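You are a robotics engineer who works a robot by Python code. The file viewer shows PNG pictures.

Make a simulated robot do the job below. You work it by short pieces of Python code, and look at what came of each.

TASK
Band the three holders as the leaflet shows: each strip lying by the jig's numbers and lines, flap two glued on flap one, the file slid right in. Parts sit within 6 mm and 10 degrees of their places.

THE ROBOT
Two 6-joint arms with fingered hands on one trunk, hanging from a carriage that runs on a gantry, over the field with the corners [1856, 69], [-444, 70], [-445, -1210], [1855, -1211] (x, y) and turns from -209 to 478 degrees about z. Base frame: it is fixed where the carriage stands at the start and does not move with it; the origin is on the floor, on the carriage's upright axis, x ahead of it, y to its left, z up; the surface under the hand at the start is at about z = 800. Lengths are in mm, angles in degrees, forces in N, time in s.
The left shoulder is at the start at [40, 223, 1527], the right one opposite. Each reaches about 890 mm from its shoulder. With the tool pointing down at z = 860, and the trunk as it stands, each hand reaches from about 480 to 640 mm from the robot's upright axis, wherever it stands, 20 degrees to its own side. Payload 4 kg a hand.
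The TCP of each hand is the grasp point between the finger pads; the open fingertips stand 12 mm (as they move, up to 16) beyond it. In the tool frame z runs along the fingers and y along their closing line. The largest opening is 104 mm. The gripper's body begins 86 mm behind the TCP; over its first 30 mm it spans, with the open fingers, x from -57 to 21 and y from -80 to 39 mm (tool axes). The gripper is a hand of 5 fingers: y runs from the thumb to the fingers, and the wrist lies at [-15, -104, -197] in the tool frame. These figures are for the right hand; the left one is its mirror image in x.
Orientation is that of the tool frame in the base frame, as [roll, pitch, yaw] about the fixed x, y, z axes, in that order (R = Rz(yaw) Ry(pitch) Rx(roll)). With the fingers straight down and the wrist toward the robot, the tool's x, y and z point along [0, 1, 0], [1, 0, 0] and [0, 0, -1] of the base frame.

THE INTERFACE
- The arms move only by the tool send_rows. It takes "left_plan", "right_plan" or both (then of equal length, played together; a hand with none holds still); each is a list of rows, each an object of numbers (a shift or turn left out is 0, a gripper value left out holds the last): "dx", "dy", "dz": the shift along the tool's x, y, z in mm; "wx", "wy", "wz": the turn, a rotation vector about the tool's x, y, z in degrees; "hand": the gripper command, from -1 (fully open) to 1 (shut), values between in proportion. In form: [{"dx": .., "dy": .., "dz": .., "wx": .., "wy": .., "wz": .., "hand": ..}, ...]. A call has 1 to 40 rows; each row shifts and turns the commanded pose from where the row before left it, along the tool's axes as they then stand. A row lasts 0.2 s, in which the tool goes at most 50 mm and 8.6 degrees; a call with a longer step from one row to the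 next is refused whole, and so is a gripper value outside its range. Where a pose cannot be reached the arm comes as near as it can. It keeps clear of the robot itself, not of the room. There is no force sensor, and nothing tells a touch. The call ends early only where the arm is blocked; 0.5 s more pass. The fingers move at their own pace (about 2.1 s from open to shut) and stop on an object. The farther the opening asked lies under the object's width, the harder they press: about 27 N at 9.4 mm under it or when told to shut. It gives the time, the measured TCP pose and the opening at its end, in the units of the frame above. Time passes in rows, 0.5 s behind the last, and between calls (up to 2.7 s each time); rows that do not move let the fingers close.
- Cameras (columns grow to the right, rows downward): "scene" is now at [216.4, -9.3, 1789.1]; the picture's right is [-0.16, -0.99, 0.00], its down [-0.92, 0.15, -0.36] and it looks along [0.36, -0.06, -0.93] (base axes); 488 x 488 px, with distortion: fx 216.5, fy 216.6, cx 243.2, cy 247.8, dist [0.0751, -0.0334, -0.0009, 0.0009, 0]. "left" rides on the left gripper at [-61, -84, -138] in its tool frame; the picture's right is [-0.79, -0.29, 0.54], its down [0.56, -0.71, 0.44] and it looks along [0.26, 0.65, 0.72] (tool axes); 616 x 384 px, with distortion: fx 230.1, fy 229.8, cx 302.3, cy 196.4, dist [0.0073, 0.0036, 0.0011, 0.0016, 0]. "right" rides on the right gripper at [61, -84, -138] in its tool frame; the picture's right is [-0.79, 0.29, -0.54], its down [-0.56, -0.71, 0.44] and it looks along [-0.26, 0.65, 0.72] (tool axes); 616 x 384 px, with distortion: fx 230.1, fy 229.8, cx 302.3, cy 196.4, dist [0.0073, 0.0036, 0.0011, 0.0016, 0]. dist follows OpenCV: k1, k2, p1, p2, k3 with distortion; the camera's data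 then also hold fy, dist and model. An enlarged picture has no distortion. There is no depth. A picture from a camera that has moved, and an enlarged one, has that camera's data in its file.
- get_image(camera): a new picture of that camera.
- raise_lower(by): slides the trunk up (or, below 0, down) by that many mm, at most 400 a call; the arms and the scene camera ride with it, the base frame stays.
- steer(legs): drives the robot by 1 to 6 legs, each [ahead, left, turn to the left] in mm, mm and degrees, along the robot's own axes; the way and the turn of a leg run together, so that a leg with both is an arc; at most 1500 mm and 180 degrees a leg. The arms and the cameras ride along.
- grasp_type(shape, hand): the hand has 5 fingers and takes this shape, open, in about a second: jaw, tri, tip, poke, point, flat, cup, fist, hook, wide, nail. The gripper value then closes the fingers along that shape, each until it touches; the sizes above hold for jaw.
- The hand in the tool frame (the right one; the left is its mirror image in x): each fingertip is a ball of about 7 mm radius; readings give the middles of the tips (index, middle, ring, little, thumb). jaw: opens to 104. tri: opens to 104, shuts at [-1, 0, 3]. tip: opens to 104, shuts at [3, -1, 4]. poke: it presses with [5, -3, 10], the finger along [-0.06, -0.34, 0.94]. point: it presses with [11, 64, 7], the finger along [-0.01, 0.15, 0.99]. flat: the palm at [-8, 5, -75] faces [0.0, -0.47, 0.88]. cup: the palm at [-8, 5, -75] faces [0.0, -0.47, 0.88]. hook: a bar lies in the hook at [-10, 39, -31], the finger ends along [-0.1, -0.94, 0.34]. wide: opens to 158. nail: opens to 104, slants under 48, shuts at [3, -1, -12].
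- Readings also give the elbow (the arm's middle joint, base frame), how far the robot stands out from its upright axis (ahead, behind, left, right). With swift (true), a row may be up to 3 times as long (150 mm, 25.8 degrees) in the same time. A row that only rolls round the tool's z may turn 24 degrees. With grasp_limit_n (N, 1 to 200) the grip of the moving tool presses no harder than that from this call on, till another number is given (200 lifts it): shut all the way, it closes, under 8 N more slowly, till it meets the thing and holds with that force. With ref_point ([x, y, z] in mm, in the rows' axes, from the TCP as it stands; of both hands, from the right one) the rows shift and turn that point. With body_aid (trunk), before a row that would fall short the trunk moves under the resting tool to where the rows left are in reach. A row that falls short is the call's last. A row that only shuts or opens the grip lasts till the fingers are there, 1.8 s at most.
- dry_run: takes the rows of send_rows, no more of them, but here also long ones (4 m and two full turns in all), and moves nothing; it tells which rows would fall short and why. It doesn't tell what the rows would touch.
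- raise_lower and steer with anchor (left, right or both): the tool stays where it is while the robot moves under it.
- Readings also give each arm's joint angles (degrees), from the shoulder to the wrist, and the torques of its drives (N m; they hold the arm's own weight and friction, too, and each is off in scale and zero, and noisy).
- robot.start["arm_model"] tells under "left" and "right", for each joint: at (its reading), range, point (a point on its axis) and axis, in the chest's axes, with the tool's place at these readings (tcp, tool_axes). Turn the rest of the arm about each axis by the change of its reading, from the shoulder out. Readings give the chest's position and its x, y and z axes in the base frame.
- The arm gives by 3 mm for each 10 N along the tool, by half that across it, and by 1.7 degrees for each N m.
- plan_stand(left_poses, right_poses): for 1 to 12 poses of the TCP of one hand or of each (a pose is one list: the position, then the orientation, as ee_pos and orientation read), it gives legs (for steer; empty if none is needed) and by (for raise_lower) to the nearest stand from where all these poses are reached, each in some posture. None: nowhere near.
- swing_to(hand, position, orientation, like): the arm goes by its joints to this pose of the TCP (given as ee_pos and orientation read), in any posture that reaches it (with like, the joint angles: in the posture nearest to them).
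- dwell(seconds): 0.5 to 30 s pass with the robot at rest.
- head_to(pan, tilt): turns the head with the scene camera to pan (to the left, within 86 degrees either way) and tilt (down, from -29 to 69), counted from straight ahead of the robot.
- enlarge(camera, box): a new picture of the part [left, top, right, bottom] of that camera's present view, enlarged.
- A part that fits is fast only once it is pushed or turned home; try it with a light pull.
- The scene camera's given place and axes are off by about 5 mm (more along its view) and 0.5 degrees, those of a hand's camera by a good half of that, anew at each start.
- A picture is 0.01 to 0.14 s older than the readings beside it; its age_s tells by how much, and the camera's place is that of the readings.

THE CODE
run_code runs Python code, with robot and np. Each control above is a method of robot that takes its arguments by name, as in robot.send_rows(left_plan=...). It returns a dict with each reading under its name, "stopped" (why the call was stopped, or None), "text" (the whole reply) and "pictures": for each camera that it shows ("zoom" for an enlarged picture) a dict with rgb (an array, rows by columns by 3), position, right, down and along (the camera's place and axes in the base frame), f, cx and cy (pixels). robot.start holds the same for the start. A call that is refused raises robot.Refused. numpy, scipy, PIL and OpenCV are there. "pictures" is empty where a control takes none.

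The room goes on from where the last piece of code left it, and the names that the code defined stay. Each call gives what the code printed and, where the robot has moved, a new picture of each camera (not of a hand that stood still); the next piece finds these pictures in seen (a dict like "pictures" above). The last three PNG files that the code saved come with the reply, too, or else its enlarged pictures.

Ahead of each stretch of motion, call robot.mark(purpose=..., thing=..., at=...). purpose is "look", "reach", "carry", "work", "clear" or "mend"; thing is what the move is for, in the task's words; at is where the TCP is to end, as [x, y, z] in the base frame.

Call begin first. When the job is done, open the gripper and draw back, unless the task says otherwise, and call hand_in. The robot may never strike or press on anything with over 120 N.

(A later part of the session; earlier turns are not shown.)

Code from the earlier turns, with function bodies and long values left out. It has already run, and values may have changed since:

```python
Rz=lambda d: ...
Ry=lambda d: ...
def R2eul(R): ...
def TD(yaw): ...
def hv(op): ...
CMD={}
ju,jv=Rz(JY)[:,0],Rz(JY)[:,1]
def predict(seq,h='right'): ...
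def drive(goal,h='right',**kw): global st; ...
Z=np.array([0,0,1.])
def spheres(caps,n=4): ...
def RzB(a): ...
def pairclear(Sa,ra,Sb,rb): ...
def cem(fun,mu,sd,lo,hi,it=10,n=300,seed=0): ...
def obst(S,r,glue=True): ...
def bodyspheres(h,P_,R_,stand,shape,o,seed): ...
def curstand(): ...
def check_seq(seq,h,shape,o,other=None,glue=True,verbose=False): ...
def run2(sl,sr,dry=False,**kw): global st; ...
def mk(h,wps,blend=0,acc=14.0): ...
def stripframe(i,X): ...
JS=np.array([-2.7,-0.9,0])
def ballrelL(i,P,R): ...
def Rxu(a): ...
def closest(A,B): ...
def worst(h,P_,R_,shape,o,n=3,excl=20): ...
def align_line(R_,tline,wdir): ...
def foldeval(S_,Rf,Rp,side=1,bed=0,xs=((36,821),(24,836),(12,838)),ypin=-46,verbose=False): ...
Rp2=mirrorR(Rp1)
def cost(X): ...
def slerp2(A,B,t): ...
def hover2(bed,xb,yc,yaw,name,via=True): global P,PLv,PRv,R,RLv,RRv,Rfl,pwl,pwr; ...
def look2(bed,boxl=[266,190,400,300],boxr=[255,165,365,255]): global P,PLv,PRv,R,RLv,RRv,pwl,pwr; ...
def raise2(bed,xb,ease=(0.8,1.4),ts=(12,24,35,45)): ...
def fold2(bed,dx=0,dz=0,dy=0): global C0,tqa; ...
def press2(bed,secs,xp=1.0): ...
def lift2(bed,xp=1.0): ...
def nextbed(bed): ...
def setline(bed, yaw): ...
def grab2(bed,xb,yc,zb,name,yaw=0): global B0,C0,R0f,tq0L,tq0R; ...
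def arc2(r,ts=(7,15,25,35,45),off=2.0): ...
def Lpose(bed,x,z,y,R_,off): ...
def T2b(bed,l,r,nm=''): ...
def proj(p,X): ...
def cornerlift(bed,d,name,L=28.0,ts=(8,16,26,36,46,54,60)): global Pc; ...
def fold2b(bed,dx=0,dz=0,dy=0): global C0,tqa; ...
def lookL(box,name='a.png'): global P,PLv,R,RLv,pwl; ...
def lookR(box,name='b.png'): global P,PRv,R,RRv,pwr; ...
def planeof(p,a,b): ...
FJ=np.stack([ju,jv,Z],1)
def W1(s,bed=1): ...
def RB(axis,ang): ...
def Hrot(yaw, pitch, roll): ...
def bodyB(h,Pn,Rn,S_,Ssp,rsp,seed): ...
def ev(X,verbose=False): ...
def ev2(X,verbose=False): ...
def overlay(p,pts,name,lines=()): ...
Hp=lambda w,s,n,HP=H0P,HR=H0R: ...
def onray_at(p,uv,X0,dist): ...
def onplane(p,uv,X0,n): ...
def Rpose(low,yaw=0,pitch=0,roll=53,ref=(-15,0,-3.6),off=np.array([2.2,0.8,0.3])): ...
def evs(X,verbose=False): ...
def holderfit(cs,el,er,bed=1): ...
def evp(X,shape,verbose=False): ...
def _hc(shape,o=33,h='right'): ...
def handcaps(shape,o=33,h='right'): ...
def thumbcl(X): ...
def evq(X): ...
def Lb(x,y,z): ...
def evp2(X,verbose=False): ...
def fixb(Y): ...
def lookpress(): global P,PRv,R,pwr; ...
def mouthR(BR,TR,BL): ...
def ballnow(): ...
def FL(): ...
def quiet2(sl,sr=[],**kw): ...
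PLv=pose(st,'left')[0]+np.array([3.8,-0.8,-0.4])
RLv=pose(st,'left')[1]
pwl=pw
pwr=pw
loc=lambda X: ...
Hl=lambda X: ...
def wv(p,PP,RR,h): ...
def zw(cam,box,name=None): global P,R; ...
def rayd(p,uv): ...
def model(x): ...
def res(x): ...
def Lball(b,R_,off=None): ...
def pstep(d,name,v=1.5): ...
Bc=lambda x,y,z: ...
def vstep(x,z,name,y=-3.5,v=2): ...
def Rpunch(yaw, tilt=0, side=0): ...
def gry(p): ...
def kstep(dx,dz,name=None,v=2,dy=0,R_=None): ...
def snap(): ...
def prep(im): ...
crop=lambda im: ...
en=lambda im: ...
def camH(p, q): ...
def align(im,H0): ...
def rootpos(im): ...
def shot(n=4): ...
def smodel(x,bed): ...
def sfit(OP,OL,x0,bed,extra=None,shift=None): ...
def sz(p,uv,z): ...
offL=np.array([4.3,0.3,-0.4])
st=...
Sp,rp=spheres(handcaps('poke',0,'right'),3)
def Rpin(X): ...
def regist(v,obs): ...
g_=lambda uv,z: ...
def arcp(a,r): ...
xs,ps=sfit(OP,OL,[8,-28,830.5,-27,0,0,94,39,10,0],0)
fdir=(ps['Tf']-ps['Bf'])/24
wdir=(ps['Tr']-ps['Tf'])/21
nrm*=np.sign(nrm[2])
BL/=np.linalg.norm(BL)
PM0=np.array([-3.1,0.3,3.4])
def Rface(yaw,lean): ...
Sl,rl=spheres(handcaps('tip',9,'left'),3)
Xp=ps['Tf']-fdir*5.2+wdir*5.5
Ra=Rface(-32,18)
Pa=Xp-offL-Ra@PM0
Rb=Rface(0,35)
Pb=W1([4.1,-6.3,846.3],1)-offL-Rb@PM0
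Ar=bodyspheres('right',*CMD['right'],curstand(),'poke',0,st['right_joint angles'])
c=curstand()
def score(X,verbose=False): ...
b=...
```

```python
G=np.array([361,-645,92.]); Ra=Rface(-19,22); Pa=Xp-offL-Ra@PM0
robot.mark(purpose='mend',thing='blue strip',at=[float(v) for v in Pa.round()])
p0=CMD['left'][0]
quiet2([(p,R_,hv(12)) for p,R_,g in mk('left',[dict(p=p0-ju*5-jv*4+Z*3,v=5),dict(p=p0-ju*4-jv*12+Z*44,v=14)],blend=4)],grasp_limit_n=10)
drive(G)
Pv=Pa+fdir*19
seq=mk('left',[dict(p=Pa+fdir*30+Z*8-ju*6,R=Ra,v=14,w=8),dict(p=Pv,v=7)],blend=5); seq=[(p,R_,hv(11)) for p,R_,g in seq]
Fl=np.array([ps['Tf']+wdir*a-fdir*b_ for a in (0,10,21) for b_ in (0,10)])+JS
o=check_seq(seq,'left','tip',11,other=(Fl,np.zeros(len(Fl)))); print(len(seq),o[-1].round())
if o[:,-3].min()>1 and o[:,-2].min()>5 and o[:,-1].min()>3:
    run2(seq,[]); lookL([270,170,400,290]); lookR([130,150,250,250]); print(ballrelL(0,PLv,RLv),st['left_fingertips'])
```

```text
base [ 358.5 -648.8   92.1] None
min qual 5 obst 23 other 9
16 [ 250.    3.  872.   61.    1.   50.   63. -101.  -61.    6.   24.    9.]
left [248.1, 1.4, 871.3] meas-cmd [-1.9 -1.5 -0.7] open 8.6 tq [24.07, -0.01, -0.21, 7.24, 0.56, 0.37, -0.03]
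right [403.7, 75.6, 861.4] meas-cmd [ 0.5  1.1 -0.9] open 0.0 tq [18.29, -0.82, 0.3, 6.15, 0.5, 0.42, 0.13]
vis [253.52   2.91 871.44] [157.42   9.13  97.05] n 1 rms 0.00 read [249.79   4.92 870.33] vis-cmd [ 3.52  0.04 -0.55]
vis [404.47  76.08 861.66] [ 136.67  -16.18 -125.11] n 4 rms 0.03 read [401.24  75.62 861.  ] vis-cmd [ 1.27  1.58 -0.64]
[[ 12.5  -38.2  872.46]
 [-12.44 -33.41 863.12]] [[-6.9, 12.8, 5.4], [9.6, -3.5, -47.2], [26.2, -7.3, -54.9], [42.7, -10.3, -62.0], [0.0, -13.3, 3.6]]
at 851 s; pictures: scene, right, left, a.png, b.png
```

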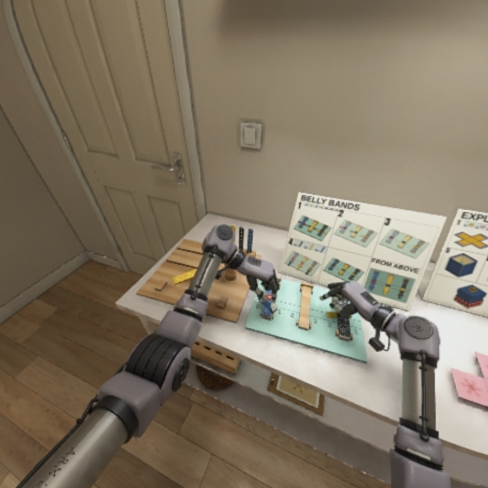

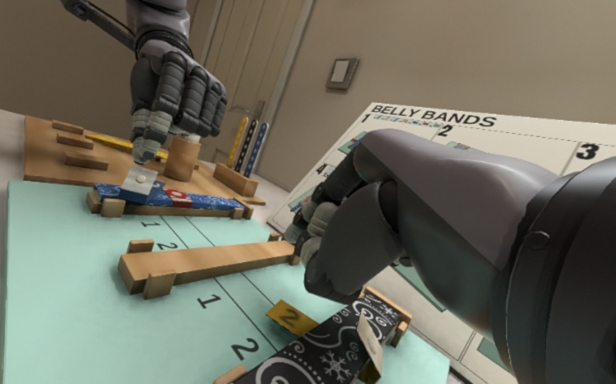

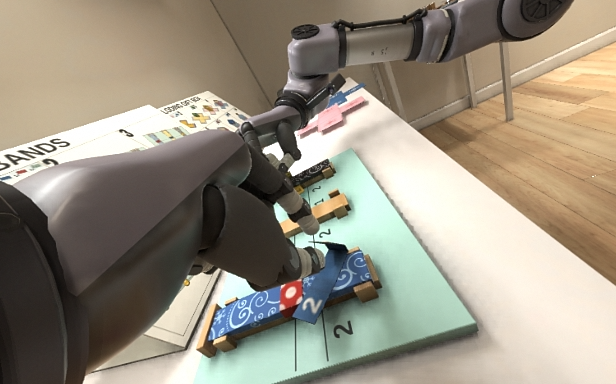

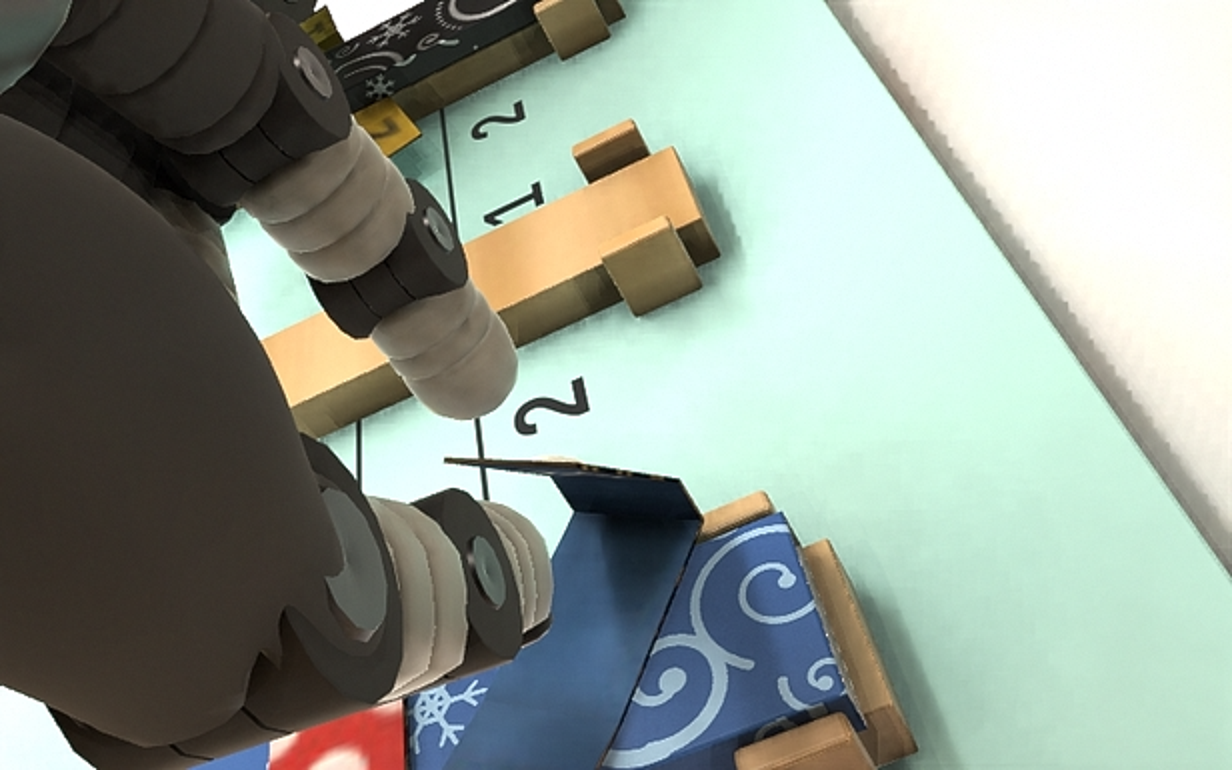

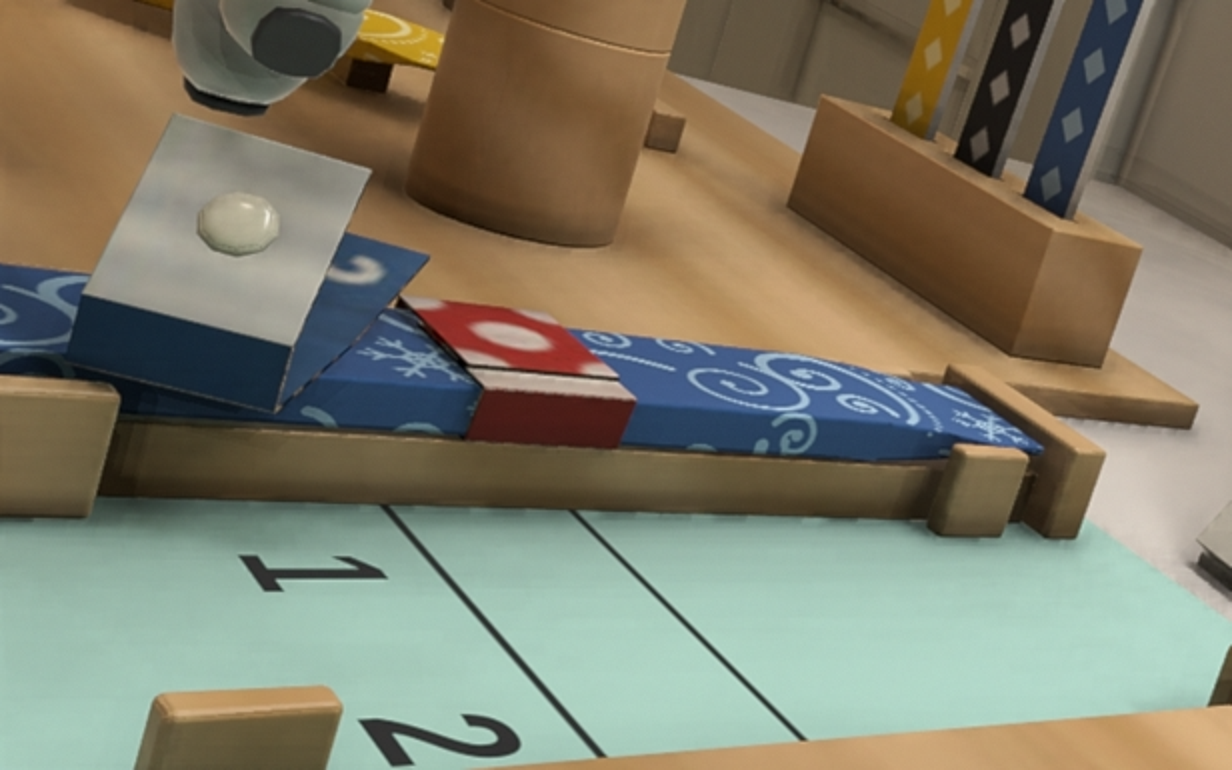

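```python
m=PLv+RLv@PM0; d=Xp-m; print(d@fdir,d@wdir,d@nrm)
Pc=CMD['left'][0]+d+nrm*0.3; Rc_=CMD['left'][1]
run2([(p,R_,hv(10)) for p,R_,g in mk('left',[dict(p=Pc,v=4.5)])]+[(Pc,Rc_,1.0)]*4,[],grasp_limit_n=3)
print(st['left_fingertips'])
lookL([270,170,400,290]); lookR([130,150,250,250])
```

```text
-19.240154062463674 0.5927028461860624 0.5446948744782413
left [261.3, -1.0, 856.0] meas-cmd [-0.   1.  -1.2] open 0.1 tq [22.97, -0.29, -0.03, 7.02, 0.5, 0.21, 0.0]
right [403.6, 75.6, 861.4] meas-cmd [ 0.4  1.1 -0.9] open 0.0 tq [18.35, -0.65, 0.21, 6.26, 0.46, 0.48, 0.18]
[[-6.2, 4.2, 4.1], [9.9, -5.2, -52.3], [25.6, -7.4, -60.7], [41.9, -9.4, -65.9], [0.0, -6.9, 3.2]]
vis [264.78  -1.73 855.99] [157.47   9.21  97.09] n 3 rms 0.03 read [260.9   -1.35 855.98] vis-cmd [ 3.47  0.29 -1.19]
vis [404.55  75.99 861.68] [ 136.66  -16.19 -125.12] n 4 rms 0.03 read [401.22  75.51 860.9 ] vis-cmd [ 1.35  1.49 -0.62]
at 853 s; pictures: scene, left, a.png, b.png
```

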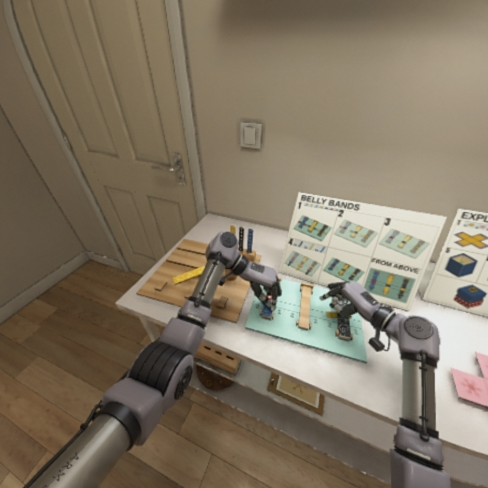

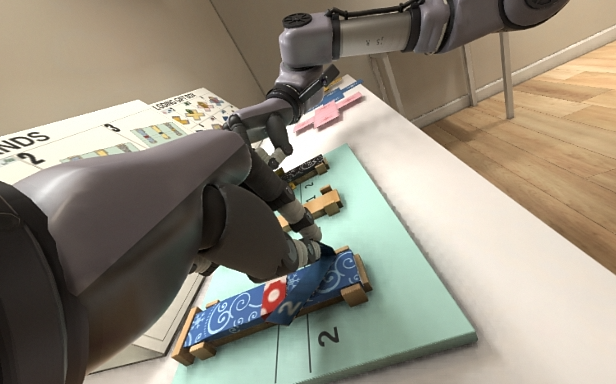

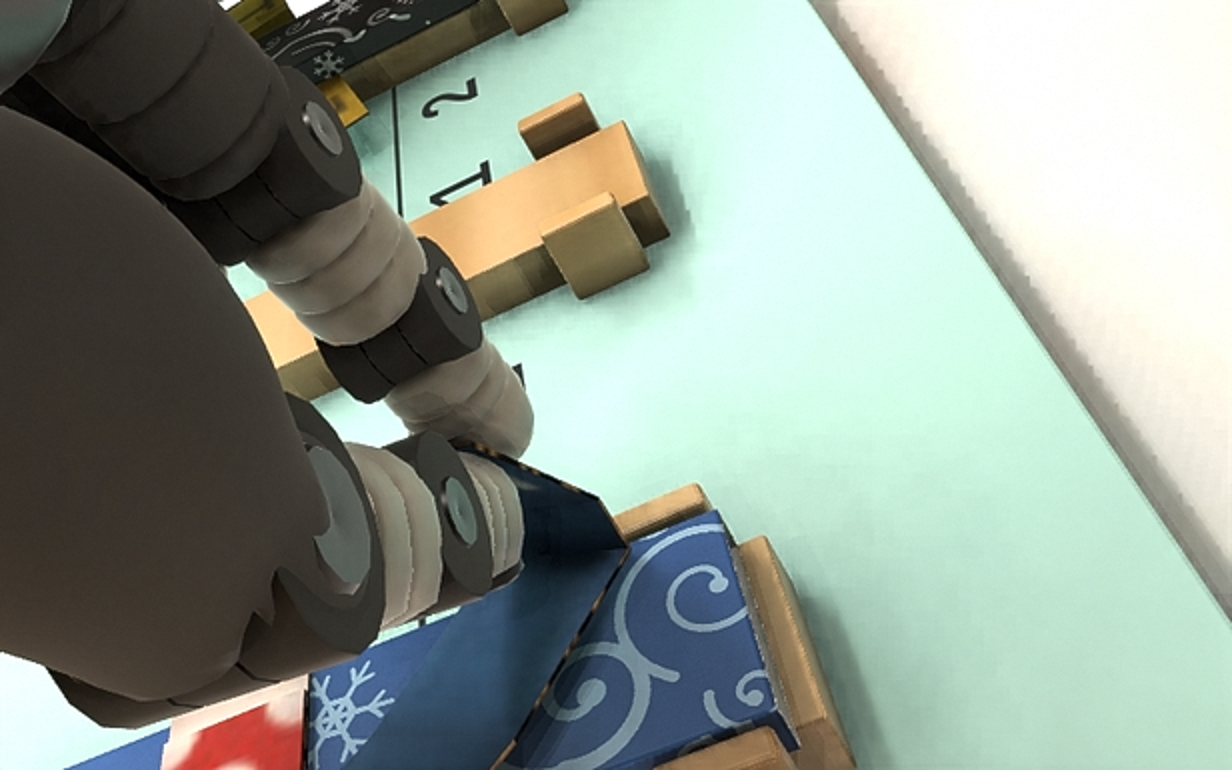

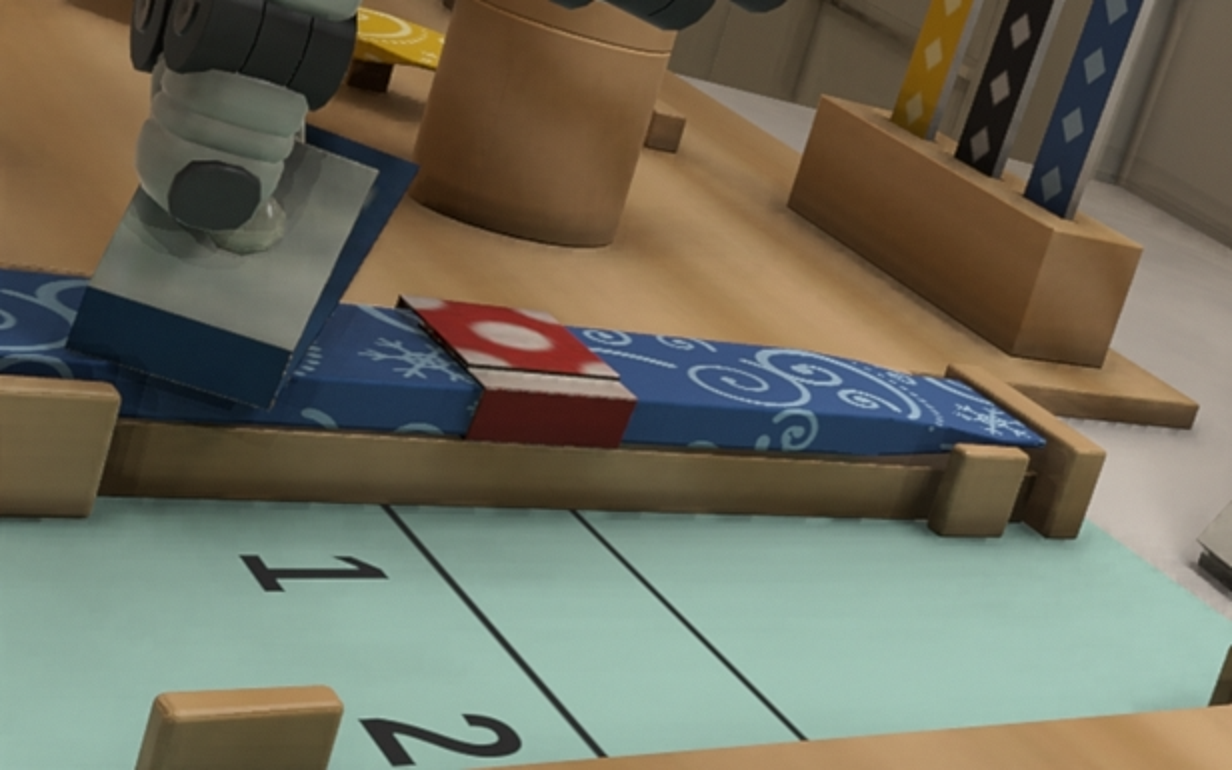

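```python
robot.mark(purpose='mend',thing='blue strip',at=[float(v) for v in (W1([4,-6,846],1)-offL).round()])
run2(mk('left',[dict(p=Pc+Z*13+ju*6,v=4.5)]),[]); print(st['left_fingertips'])
lookL([270,215,380,340]); lookR([115,150,235,235])
```

```text
left [266.7, -0.9, 869.9] meas-cmd [-0.6  0.6 -0.3] open 0.1 tq [22.92, -0.92, 0.2, 7.0, 0.59, 0.32, -0.04]
right [403.5, 75.4, 861.3] meas-cmd [ 0.3  0.9 -1. ] open 0.0 tq [18.4, -0.97, 0.29, 6.53, 0.44, 0.5, 0.17]
[[-6.2, 4.2, 4.1], [10.0, -4.0, -53.2], [26.7, -6.3, -60.8], [41.9, -9.4, -65.9], [0.0, -6.9, 3.2]]
vis [270.61  -1.65 869.67] [157.44   9.11  97.1 ] n 3 rms 0.05 read [267.01  -1.37 869.24] vis-cmd [ 3.33 -0.19 -0.51]
vis [404.64  75.98 861.76] [ 136.68  -16.18 -125.11] n 4 rms 0.03 read [401.11  75.4  860.89] vis-cmd [ 1.44  1.48 -0.54]
at 854 s; pictures: scene, left, a.png, b.png
```

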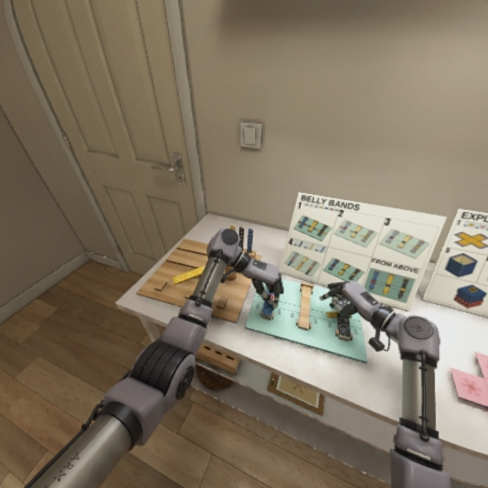

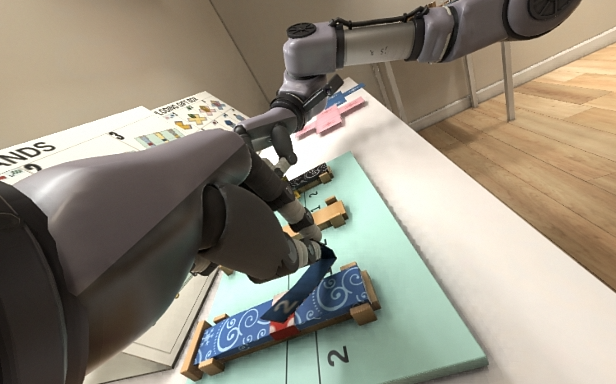

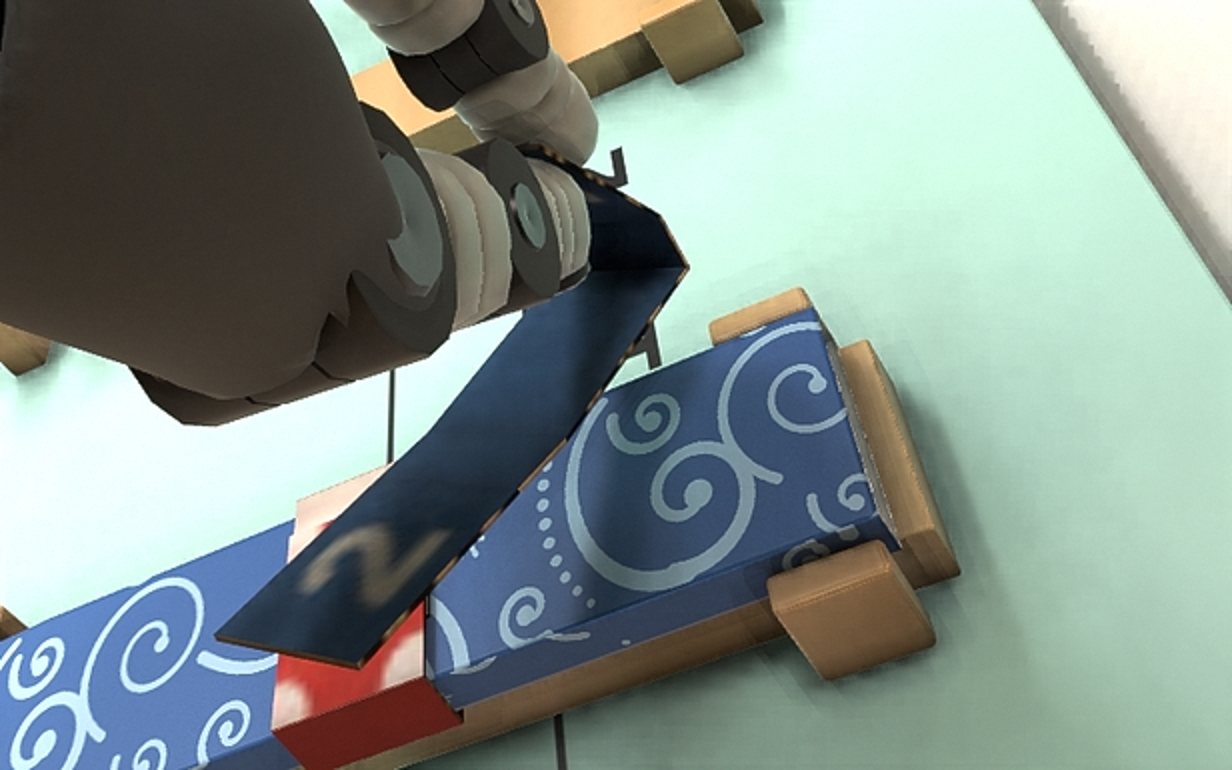

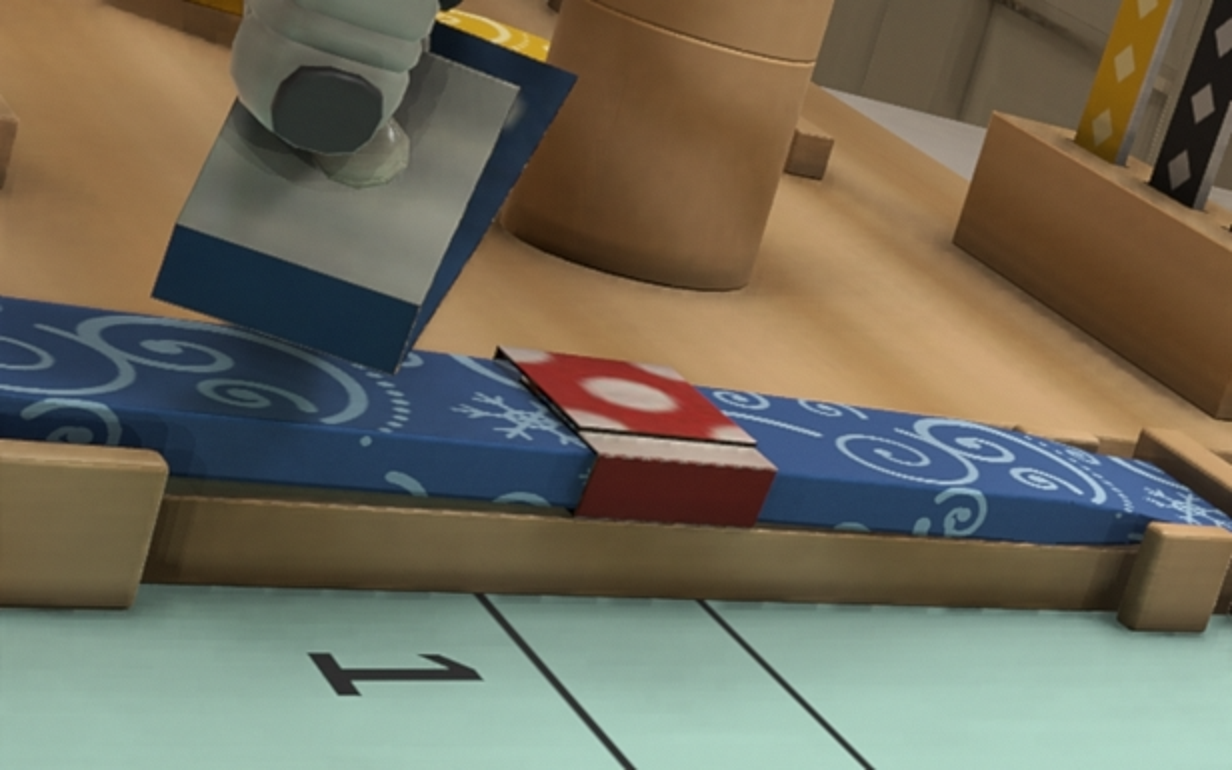

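```python
OP=[(pwl,(361,667),'Ef'),(pwl,(215,637),'Er'),(pwl,(688,268),'Af'),(pwl,(661,217),'Bf'),
    (pwr,(519,87),'Tr'),(pwr,(177,223),'Bf'),(pwr,(418,306),'Br'),(pwr,(152,296),'Af'),(pwr,(396,374),'Ar'),(pwr,(577,76),'Er')]
OL=[(pwl,(600,398),'A1f','Af'),(pwl,(523,315),'A1r','Ar'),(pwl,(450,563),'B1f','Ef'),(pwl,(340,512),'B1r','Er'),(pwr,(236,100),'Bf','Tf'),(pwr,(432,54),'Tf','Tr'),(pwl,(545,152),'Bf','Tf')]
xs,ps=sfit(OP,OL,[14,-34,849,-30,-3,-20,91,36,14,-7],0)
def inhand(xs,bed):
    Rm=Hrot(xs[3:4],xs[4:5],xs[5:6])[0]; O=W1(xs[:3],bed); return RLv.T@(O-PLv),RLv.T@Rm
SP,SR=inhand(xs,0)
def handfor(x,y,z,roll=0,yaw=0,pitch=0,off=np.array([3.4,0.2,-0.6])):
    Rm=Hrot(np.array([yaw*1.]),np.array([pitch*1.]),np.array([roll*1.]))[0]; R_=Rm@SR.T; return W1([x,y,z],1)-R_@SP-off,R_
for roll in (0,-4,-8):
    P_,R_=handfor(0,-1.3,822.4+abs(roll)*0.25,roll); print(roll,worst('left',P_,R_,'tip',0),predict([(P_,R_,0)],'left').round(),closest(bodyspheres('left',P_,R_,curstand(),'tip',0,st['left_joint angles']),bodyspheres('right',*CMD['right'],curstand(),'poke',0,st['right_joint angles']))[0])
```

```text
[  7.3 -33.3 847.  -28.3  -5.1 -17.8  92.   37.8  10.2  -5.4   0.    0.    0. ] rms 0.15
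{'Af': [15.2, -49.9, 843.2], 'Ar': [25.1, -31.4, 841.3], 'Bf': [17.6, -50.3, 851.6], 'Br': [27.6, -31.9, 849.8], 'Tf': [10.7, -44.3, 873.8], 'Tr': [20.6, -25.9, 871.9], 'A1f': [-10.4, -35.1, 852.6], 'A1r': [-0.5, -16.7, 850.8], 'B1f': [-17.1, -31.1, 856.7], 'B1r': [-7.1, -12.7, 854.9], 'Ef': [-38.0, -18.8, 866.8], 'Er': [-28.1, -0.4, 865.0]}
0 (19, [(10, [83.0, -18.0, 853.0], np.float64(13.0)), (14, [83.0, -18.0, 853.0], np.float64(8.5)), (20, [38.0, -41.0, 869.0], np.float64(20.0))]) [[ 43.  -9.   0.  70.  58. -67. -45.   0.]] 27.2
-4 (16, [(11, [85.0, -18.0, 855.0], np.float64(13.0)), (16, [85.0, -18.0, 855.0], np.float64(8.5)), (27, [41.0, -41.0, 875.0], np.float64(20.0))]) [[ 43. -10.   0.  71.  53. -69. -44.   0.]] 25.9
-8 (14, [(14, [87.0, -18.0, 858.0], np.float64(13.0)), (18, [87.0, -18.0, 858.0], np.float64(8.5)), (27, [121.0, -5.0, 869.0], np.float64(10.0))]) [[ 44. -12.   0.  71.  48. -71. -43.   0.]] 23.6
at 854 s; pictures: none, as the robot has not moved
```

```python
Pf,Rf_=handfor(0,-1.3,829,-2)
seq=mk('left',[dict(p=Pf+Z*12-ju*25-jv*6,R=slerp2(CMD['left'][1],Rf_,0.9),v=16,w=5),dict(p=Pf,R=Rf_,v=8,w=3)],blend=10)
o=check_seq(seq,'left','tip',0,other=bodyspheres('right',*CMD['right'],curstand(),'poke',0,st['right_joint angles'])[:2])
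if o[:,-3].min()>1 and o[:,-2].min()>4 and o[:,-1].min()>8:
    run2(seq,[]); lookL([270,215,380,340]); lookR([160,200,290,300])
    Rm=RLv@SR; print(stripframe(1,PLv+RLv@SP),R2eul(FJ.T@Rm))
```

```text
min qual 10 obst 7 other 25
left [359.7, 41.4, 853.4] meas-cmd [-1.3  0.  -0.3] open 0.1 tq [20.86, -2.74, -0.08, 8.18, 0.43, 0.6, 0.02]
right [403.5, 75.5, 861.3] meas-cmd [ 0.3  1.  -1. ] open 0.0 tq [18.3, -0.67, 0.19, 6.46, 0.48, 0.46, 0.15]
vis [364.2   40.65 853.07] [141.11  12.28 123.19] n 3 rms 0.02 read [359.95  41.75 853.76] vis-cmd [ 3.2  -0.73 -0.68]
vis [404.9   75.64 861.64] [ 136.69  -16.17 -125.12] n 4 rms 0.03 read [401.12  75.51 860.89] vis-cmd [ 1.7   1.14 -0.66]
[ -0.38  -2.25 828.92] [-0.09  2.22  0.08]
at 857 s; pictures: scene, left, a.png, b.png
```

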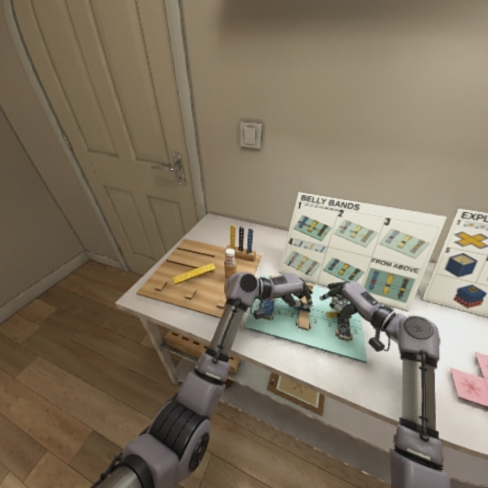

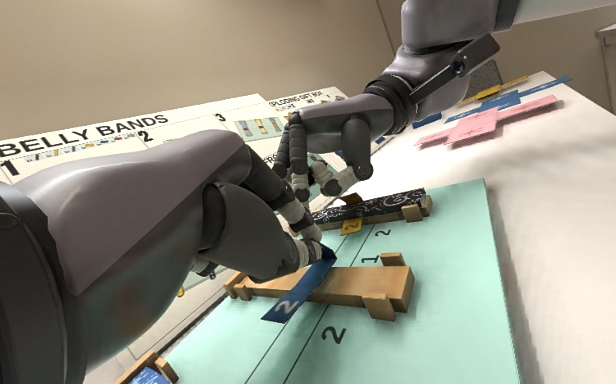

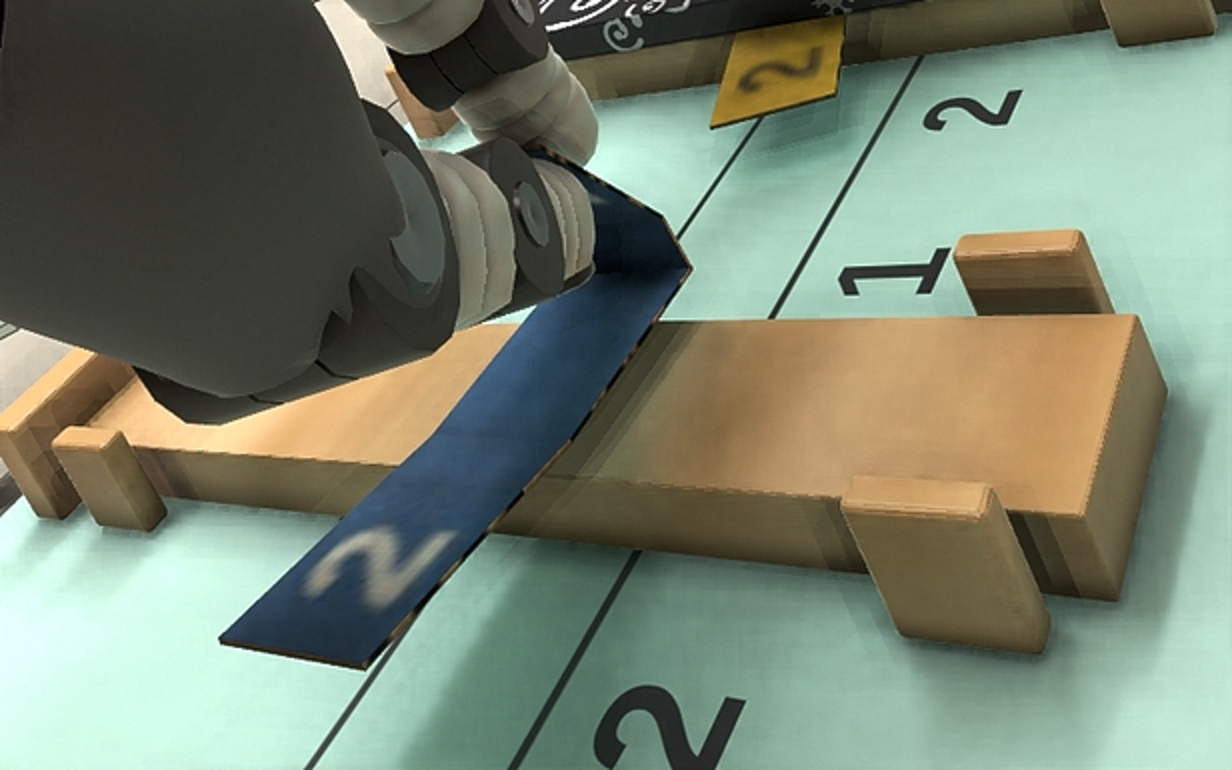

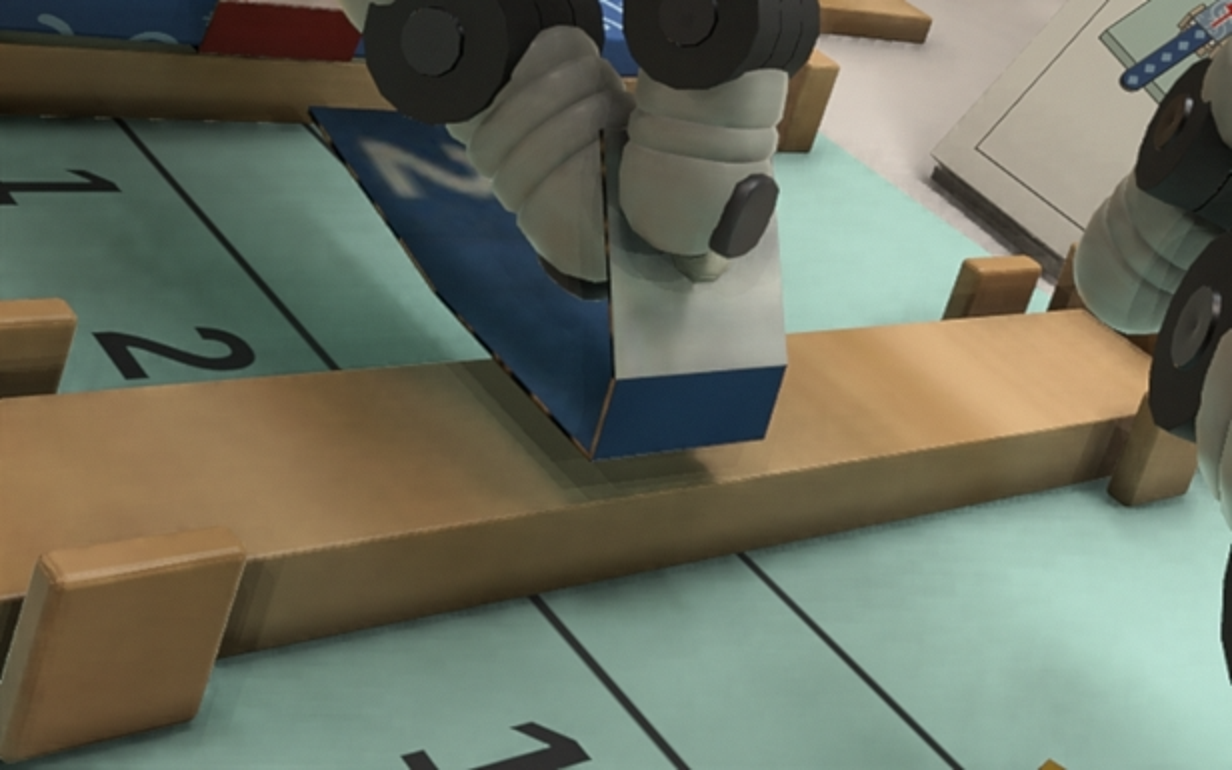

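```python
OP=[(pwl,(367,669),'Ef'),(pwl,(219,640),'Er'),(pwl,(691,268),'Af'),(pwl,(664,218),'Bf'),
    (pwr,(601,130),'Tf'),(pwr,(613,378),'Bf'),(pwr,(787,365),'Br'),(pwr,(592,460),'Af'),(pwr,(764,438),'Ar'),(pwr,(308,107),'Ef')]
OL=[(pwl,(610,388),'A1f','Af'),(pwl,(530,317),'A1r','Ar'),(pwl,(450,574),'B1f','Ef'),(pwl,(340,521),'B1r','Er'),(pwr,(500,366),'A1f','Af')]
xs,ps=sfit(OP,OL,[0,-2,829,0,0,-2,92,38,10,-5],1); SP,SR=inhand(xs,1)
off=PLv-CMD['left'][0]; dR=RLv@CMD['left'][1].T
Pf,Rf_=handfor(0.3,-1.3,822.2,-0.5,off=off); Rf_=dR.T@Rf_; print(FJ.T@(Pf-CMD['left'][0]))
run2(mk('left',[dict(p=Pf+Z*3,R=Rf_,v=2.5,w=1.5),dict(p=Pf,v=1.6)],blend=1),[])
lookL([270,215,380,340]); lookR([160,200,290,300]); print(stripframe(1,PLv+RLv@SP),R2eul(FJ.T@RLv@SR))
```

```text
[ -0.3  -2.6 828.6   0.4  -0.6  -2.4  93.9  34.8   7.8  -2.1   0.    0.    0. ] rms 0.17
{'Af': [15.3, -13.0, 828.1], 'Ar': [15.1, 8.0, 827.8], 'Bf': [15.0, -12.9, 836.9], 'Br': [14.9, 8.1, 836.6], 'Tf': [0.8, -12.8, 856.2], 'Tr': [0.7, 8.2, 856.0], 'A1f': [-15.7, -13.2, 829.4], 'A1r': [-15.8, 7.8, 829.1], 'B1f': [-24.4, -13.3, 830.9], 'B1r': [-24.5, 7.7, 830.7], 'Ef': [-50.4, -13.4, 834.6], 'Er': [-50.5, 7.6, 834.4]}
[-0.25  1.03 -6.35]
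left [361.0, 42.4, 848.1] meas-cmd [0.3 0.  0.7] open 0.1 tq [21.07, -3.24, 0.05, 7.83, 0.45, 0.58, -0.07]
right [403.5, 75.6, 861.4] meas-cmd [ 0.3  1.1 -0.9] open 0.0 tq [18.23, -0.92, 0.24, 6.42, 0.46, 0.46, 0.15]
vis [364.53  42.57 847.14] [139.06  12.77 122.42] n 3 rms 0.02 read [359.72  42.74 847.02] vis-cmd [ 3.87  0.19 -0.26]
vis [404.4   75.93 861.71] [ 136.67  -16.18 -125.12] n 4 rms 0.03 read [401.13  75.62 861.01] vis-cmd [ 1.2   1.43 -0.59]
[  1.09  -0.52 822.62] [-0.16  0.41  0.07]
at 858 s; pictures: scene, left, a.png, b.png
```

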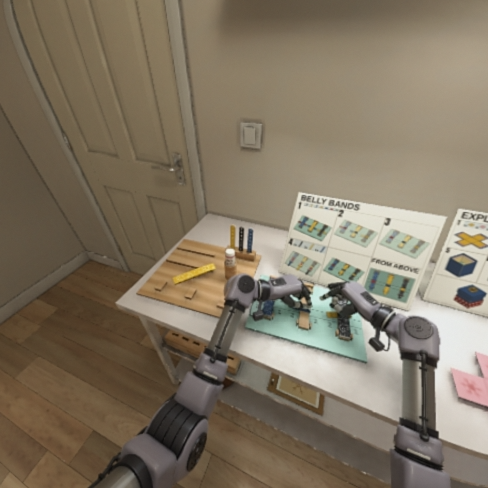

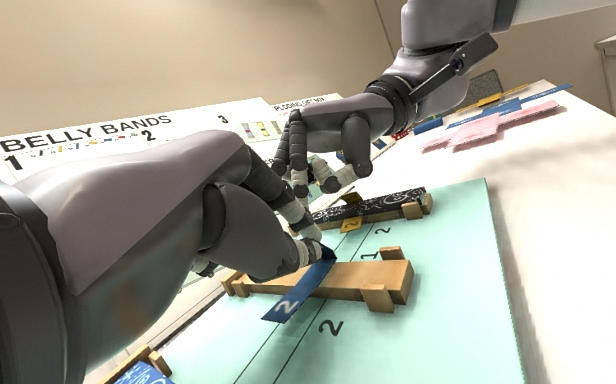

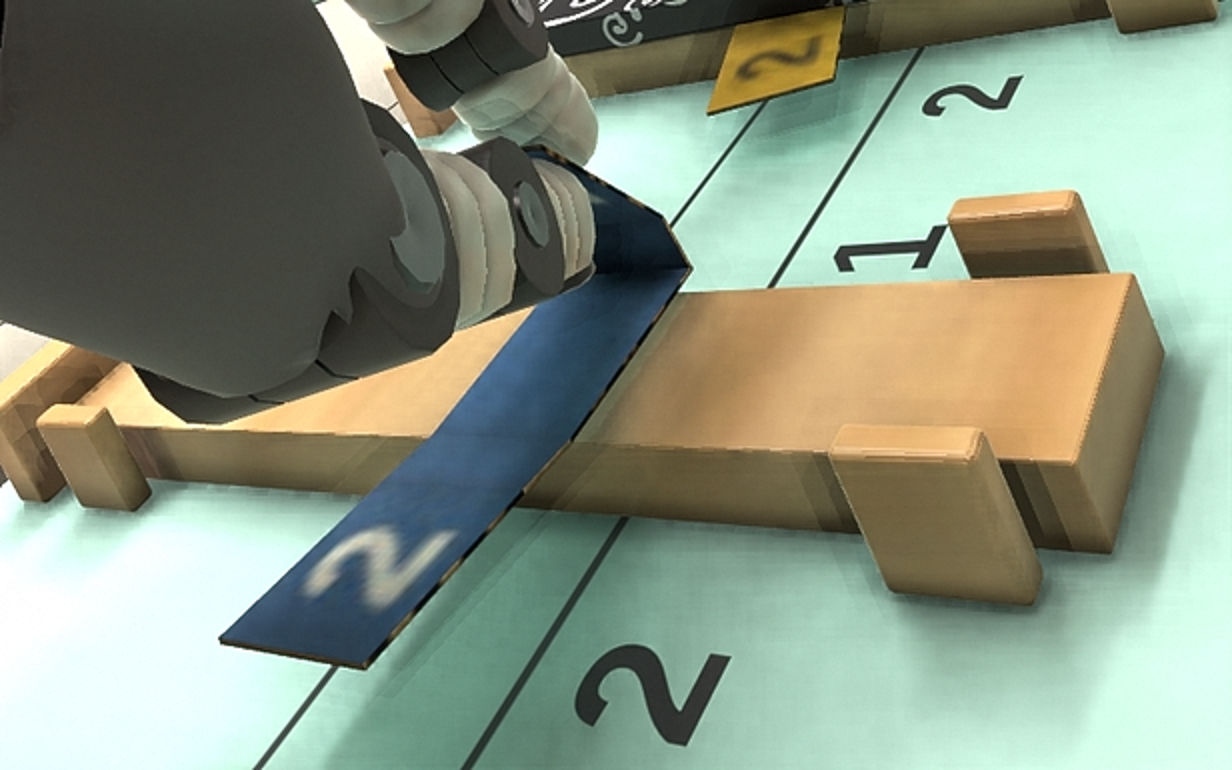

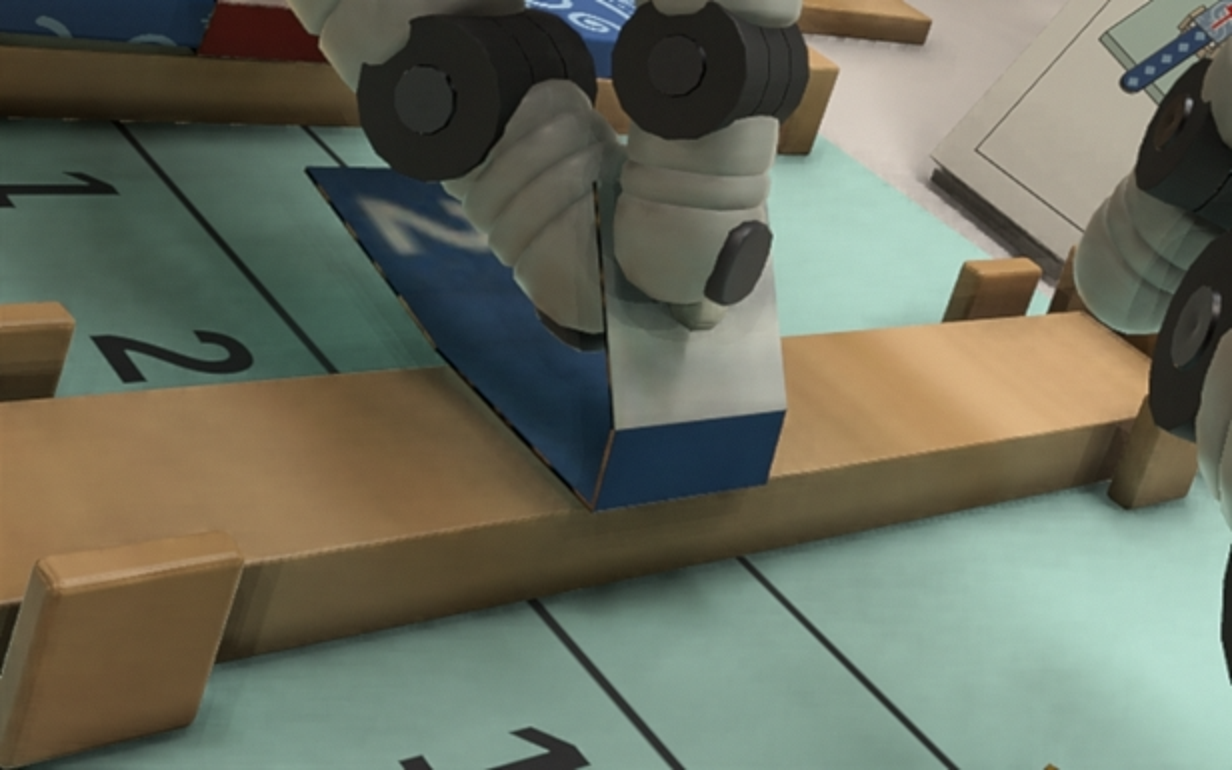

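```python
fd1=FJ@np.array([-0.6,0,0.8]); p0=CMD['left'][0]; R_=CMD['left'][1]
robot.mark(purpose='clear',thing='blue strip',at=[float(v) for v in (p0+fd1*22+Z*20).round()])
run2([(p0,R_,hv(9))]*3+[(p,R1,hv(9)) for p,R1,g in mk('left',[dict(p=p0+fd1*18,v=4.5),dict(p=p0+fd1*24+Z*22,v=10)],blend=4)],[])
lookL([290,215,400,345]); lookR([160,200,290,300])
```

```text
left [345.8, 39.7, 889.1] meas-cmd [-0.5 -1.3  0.5] open 9.2 tq [20.41, -1.96, -0.16, 7.33, 0.49, 0.56, 0.01]
right [403.6, 75.5, 861.3] meas-cmd [ 0.4  1.  -1. ] open 0.0 tq [18.38, -0.93, 0.27, 6.38, 0.43, 0.46, 0.18]
vis [349.5   39.98 887.29] [138.94  12.65 122.42] n 3 rms 0.04 read [345.94  39.62 887.91] vis-cmd [ 3.18 -1.03 -1.31]
vis [404.46  76.05 861.75] [ 136.67  -16.18 -125.11] n 4 rms 0.02 read [401.22  75.51 860.89] vis-cmd [ 1.26  1.55 -0.55]
at 861 s; pictures: scene, left, a.png, b.png
```

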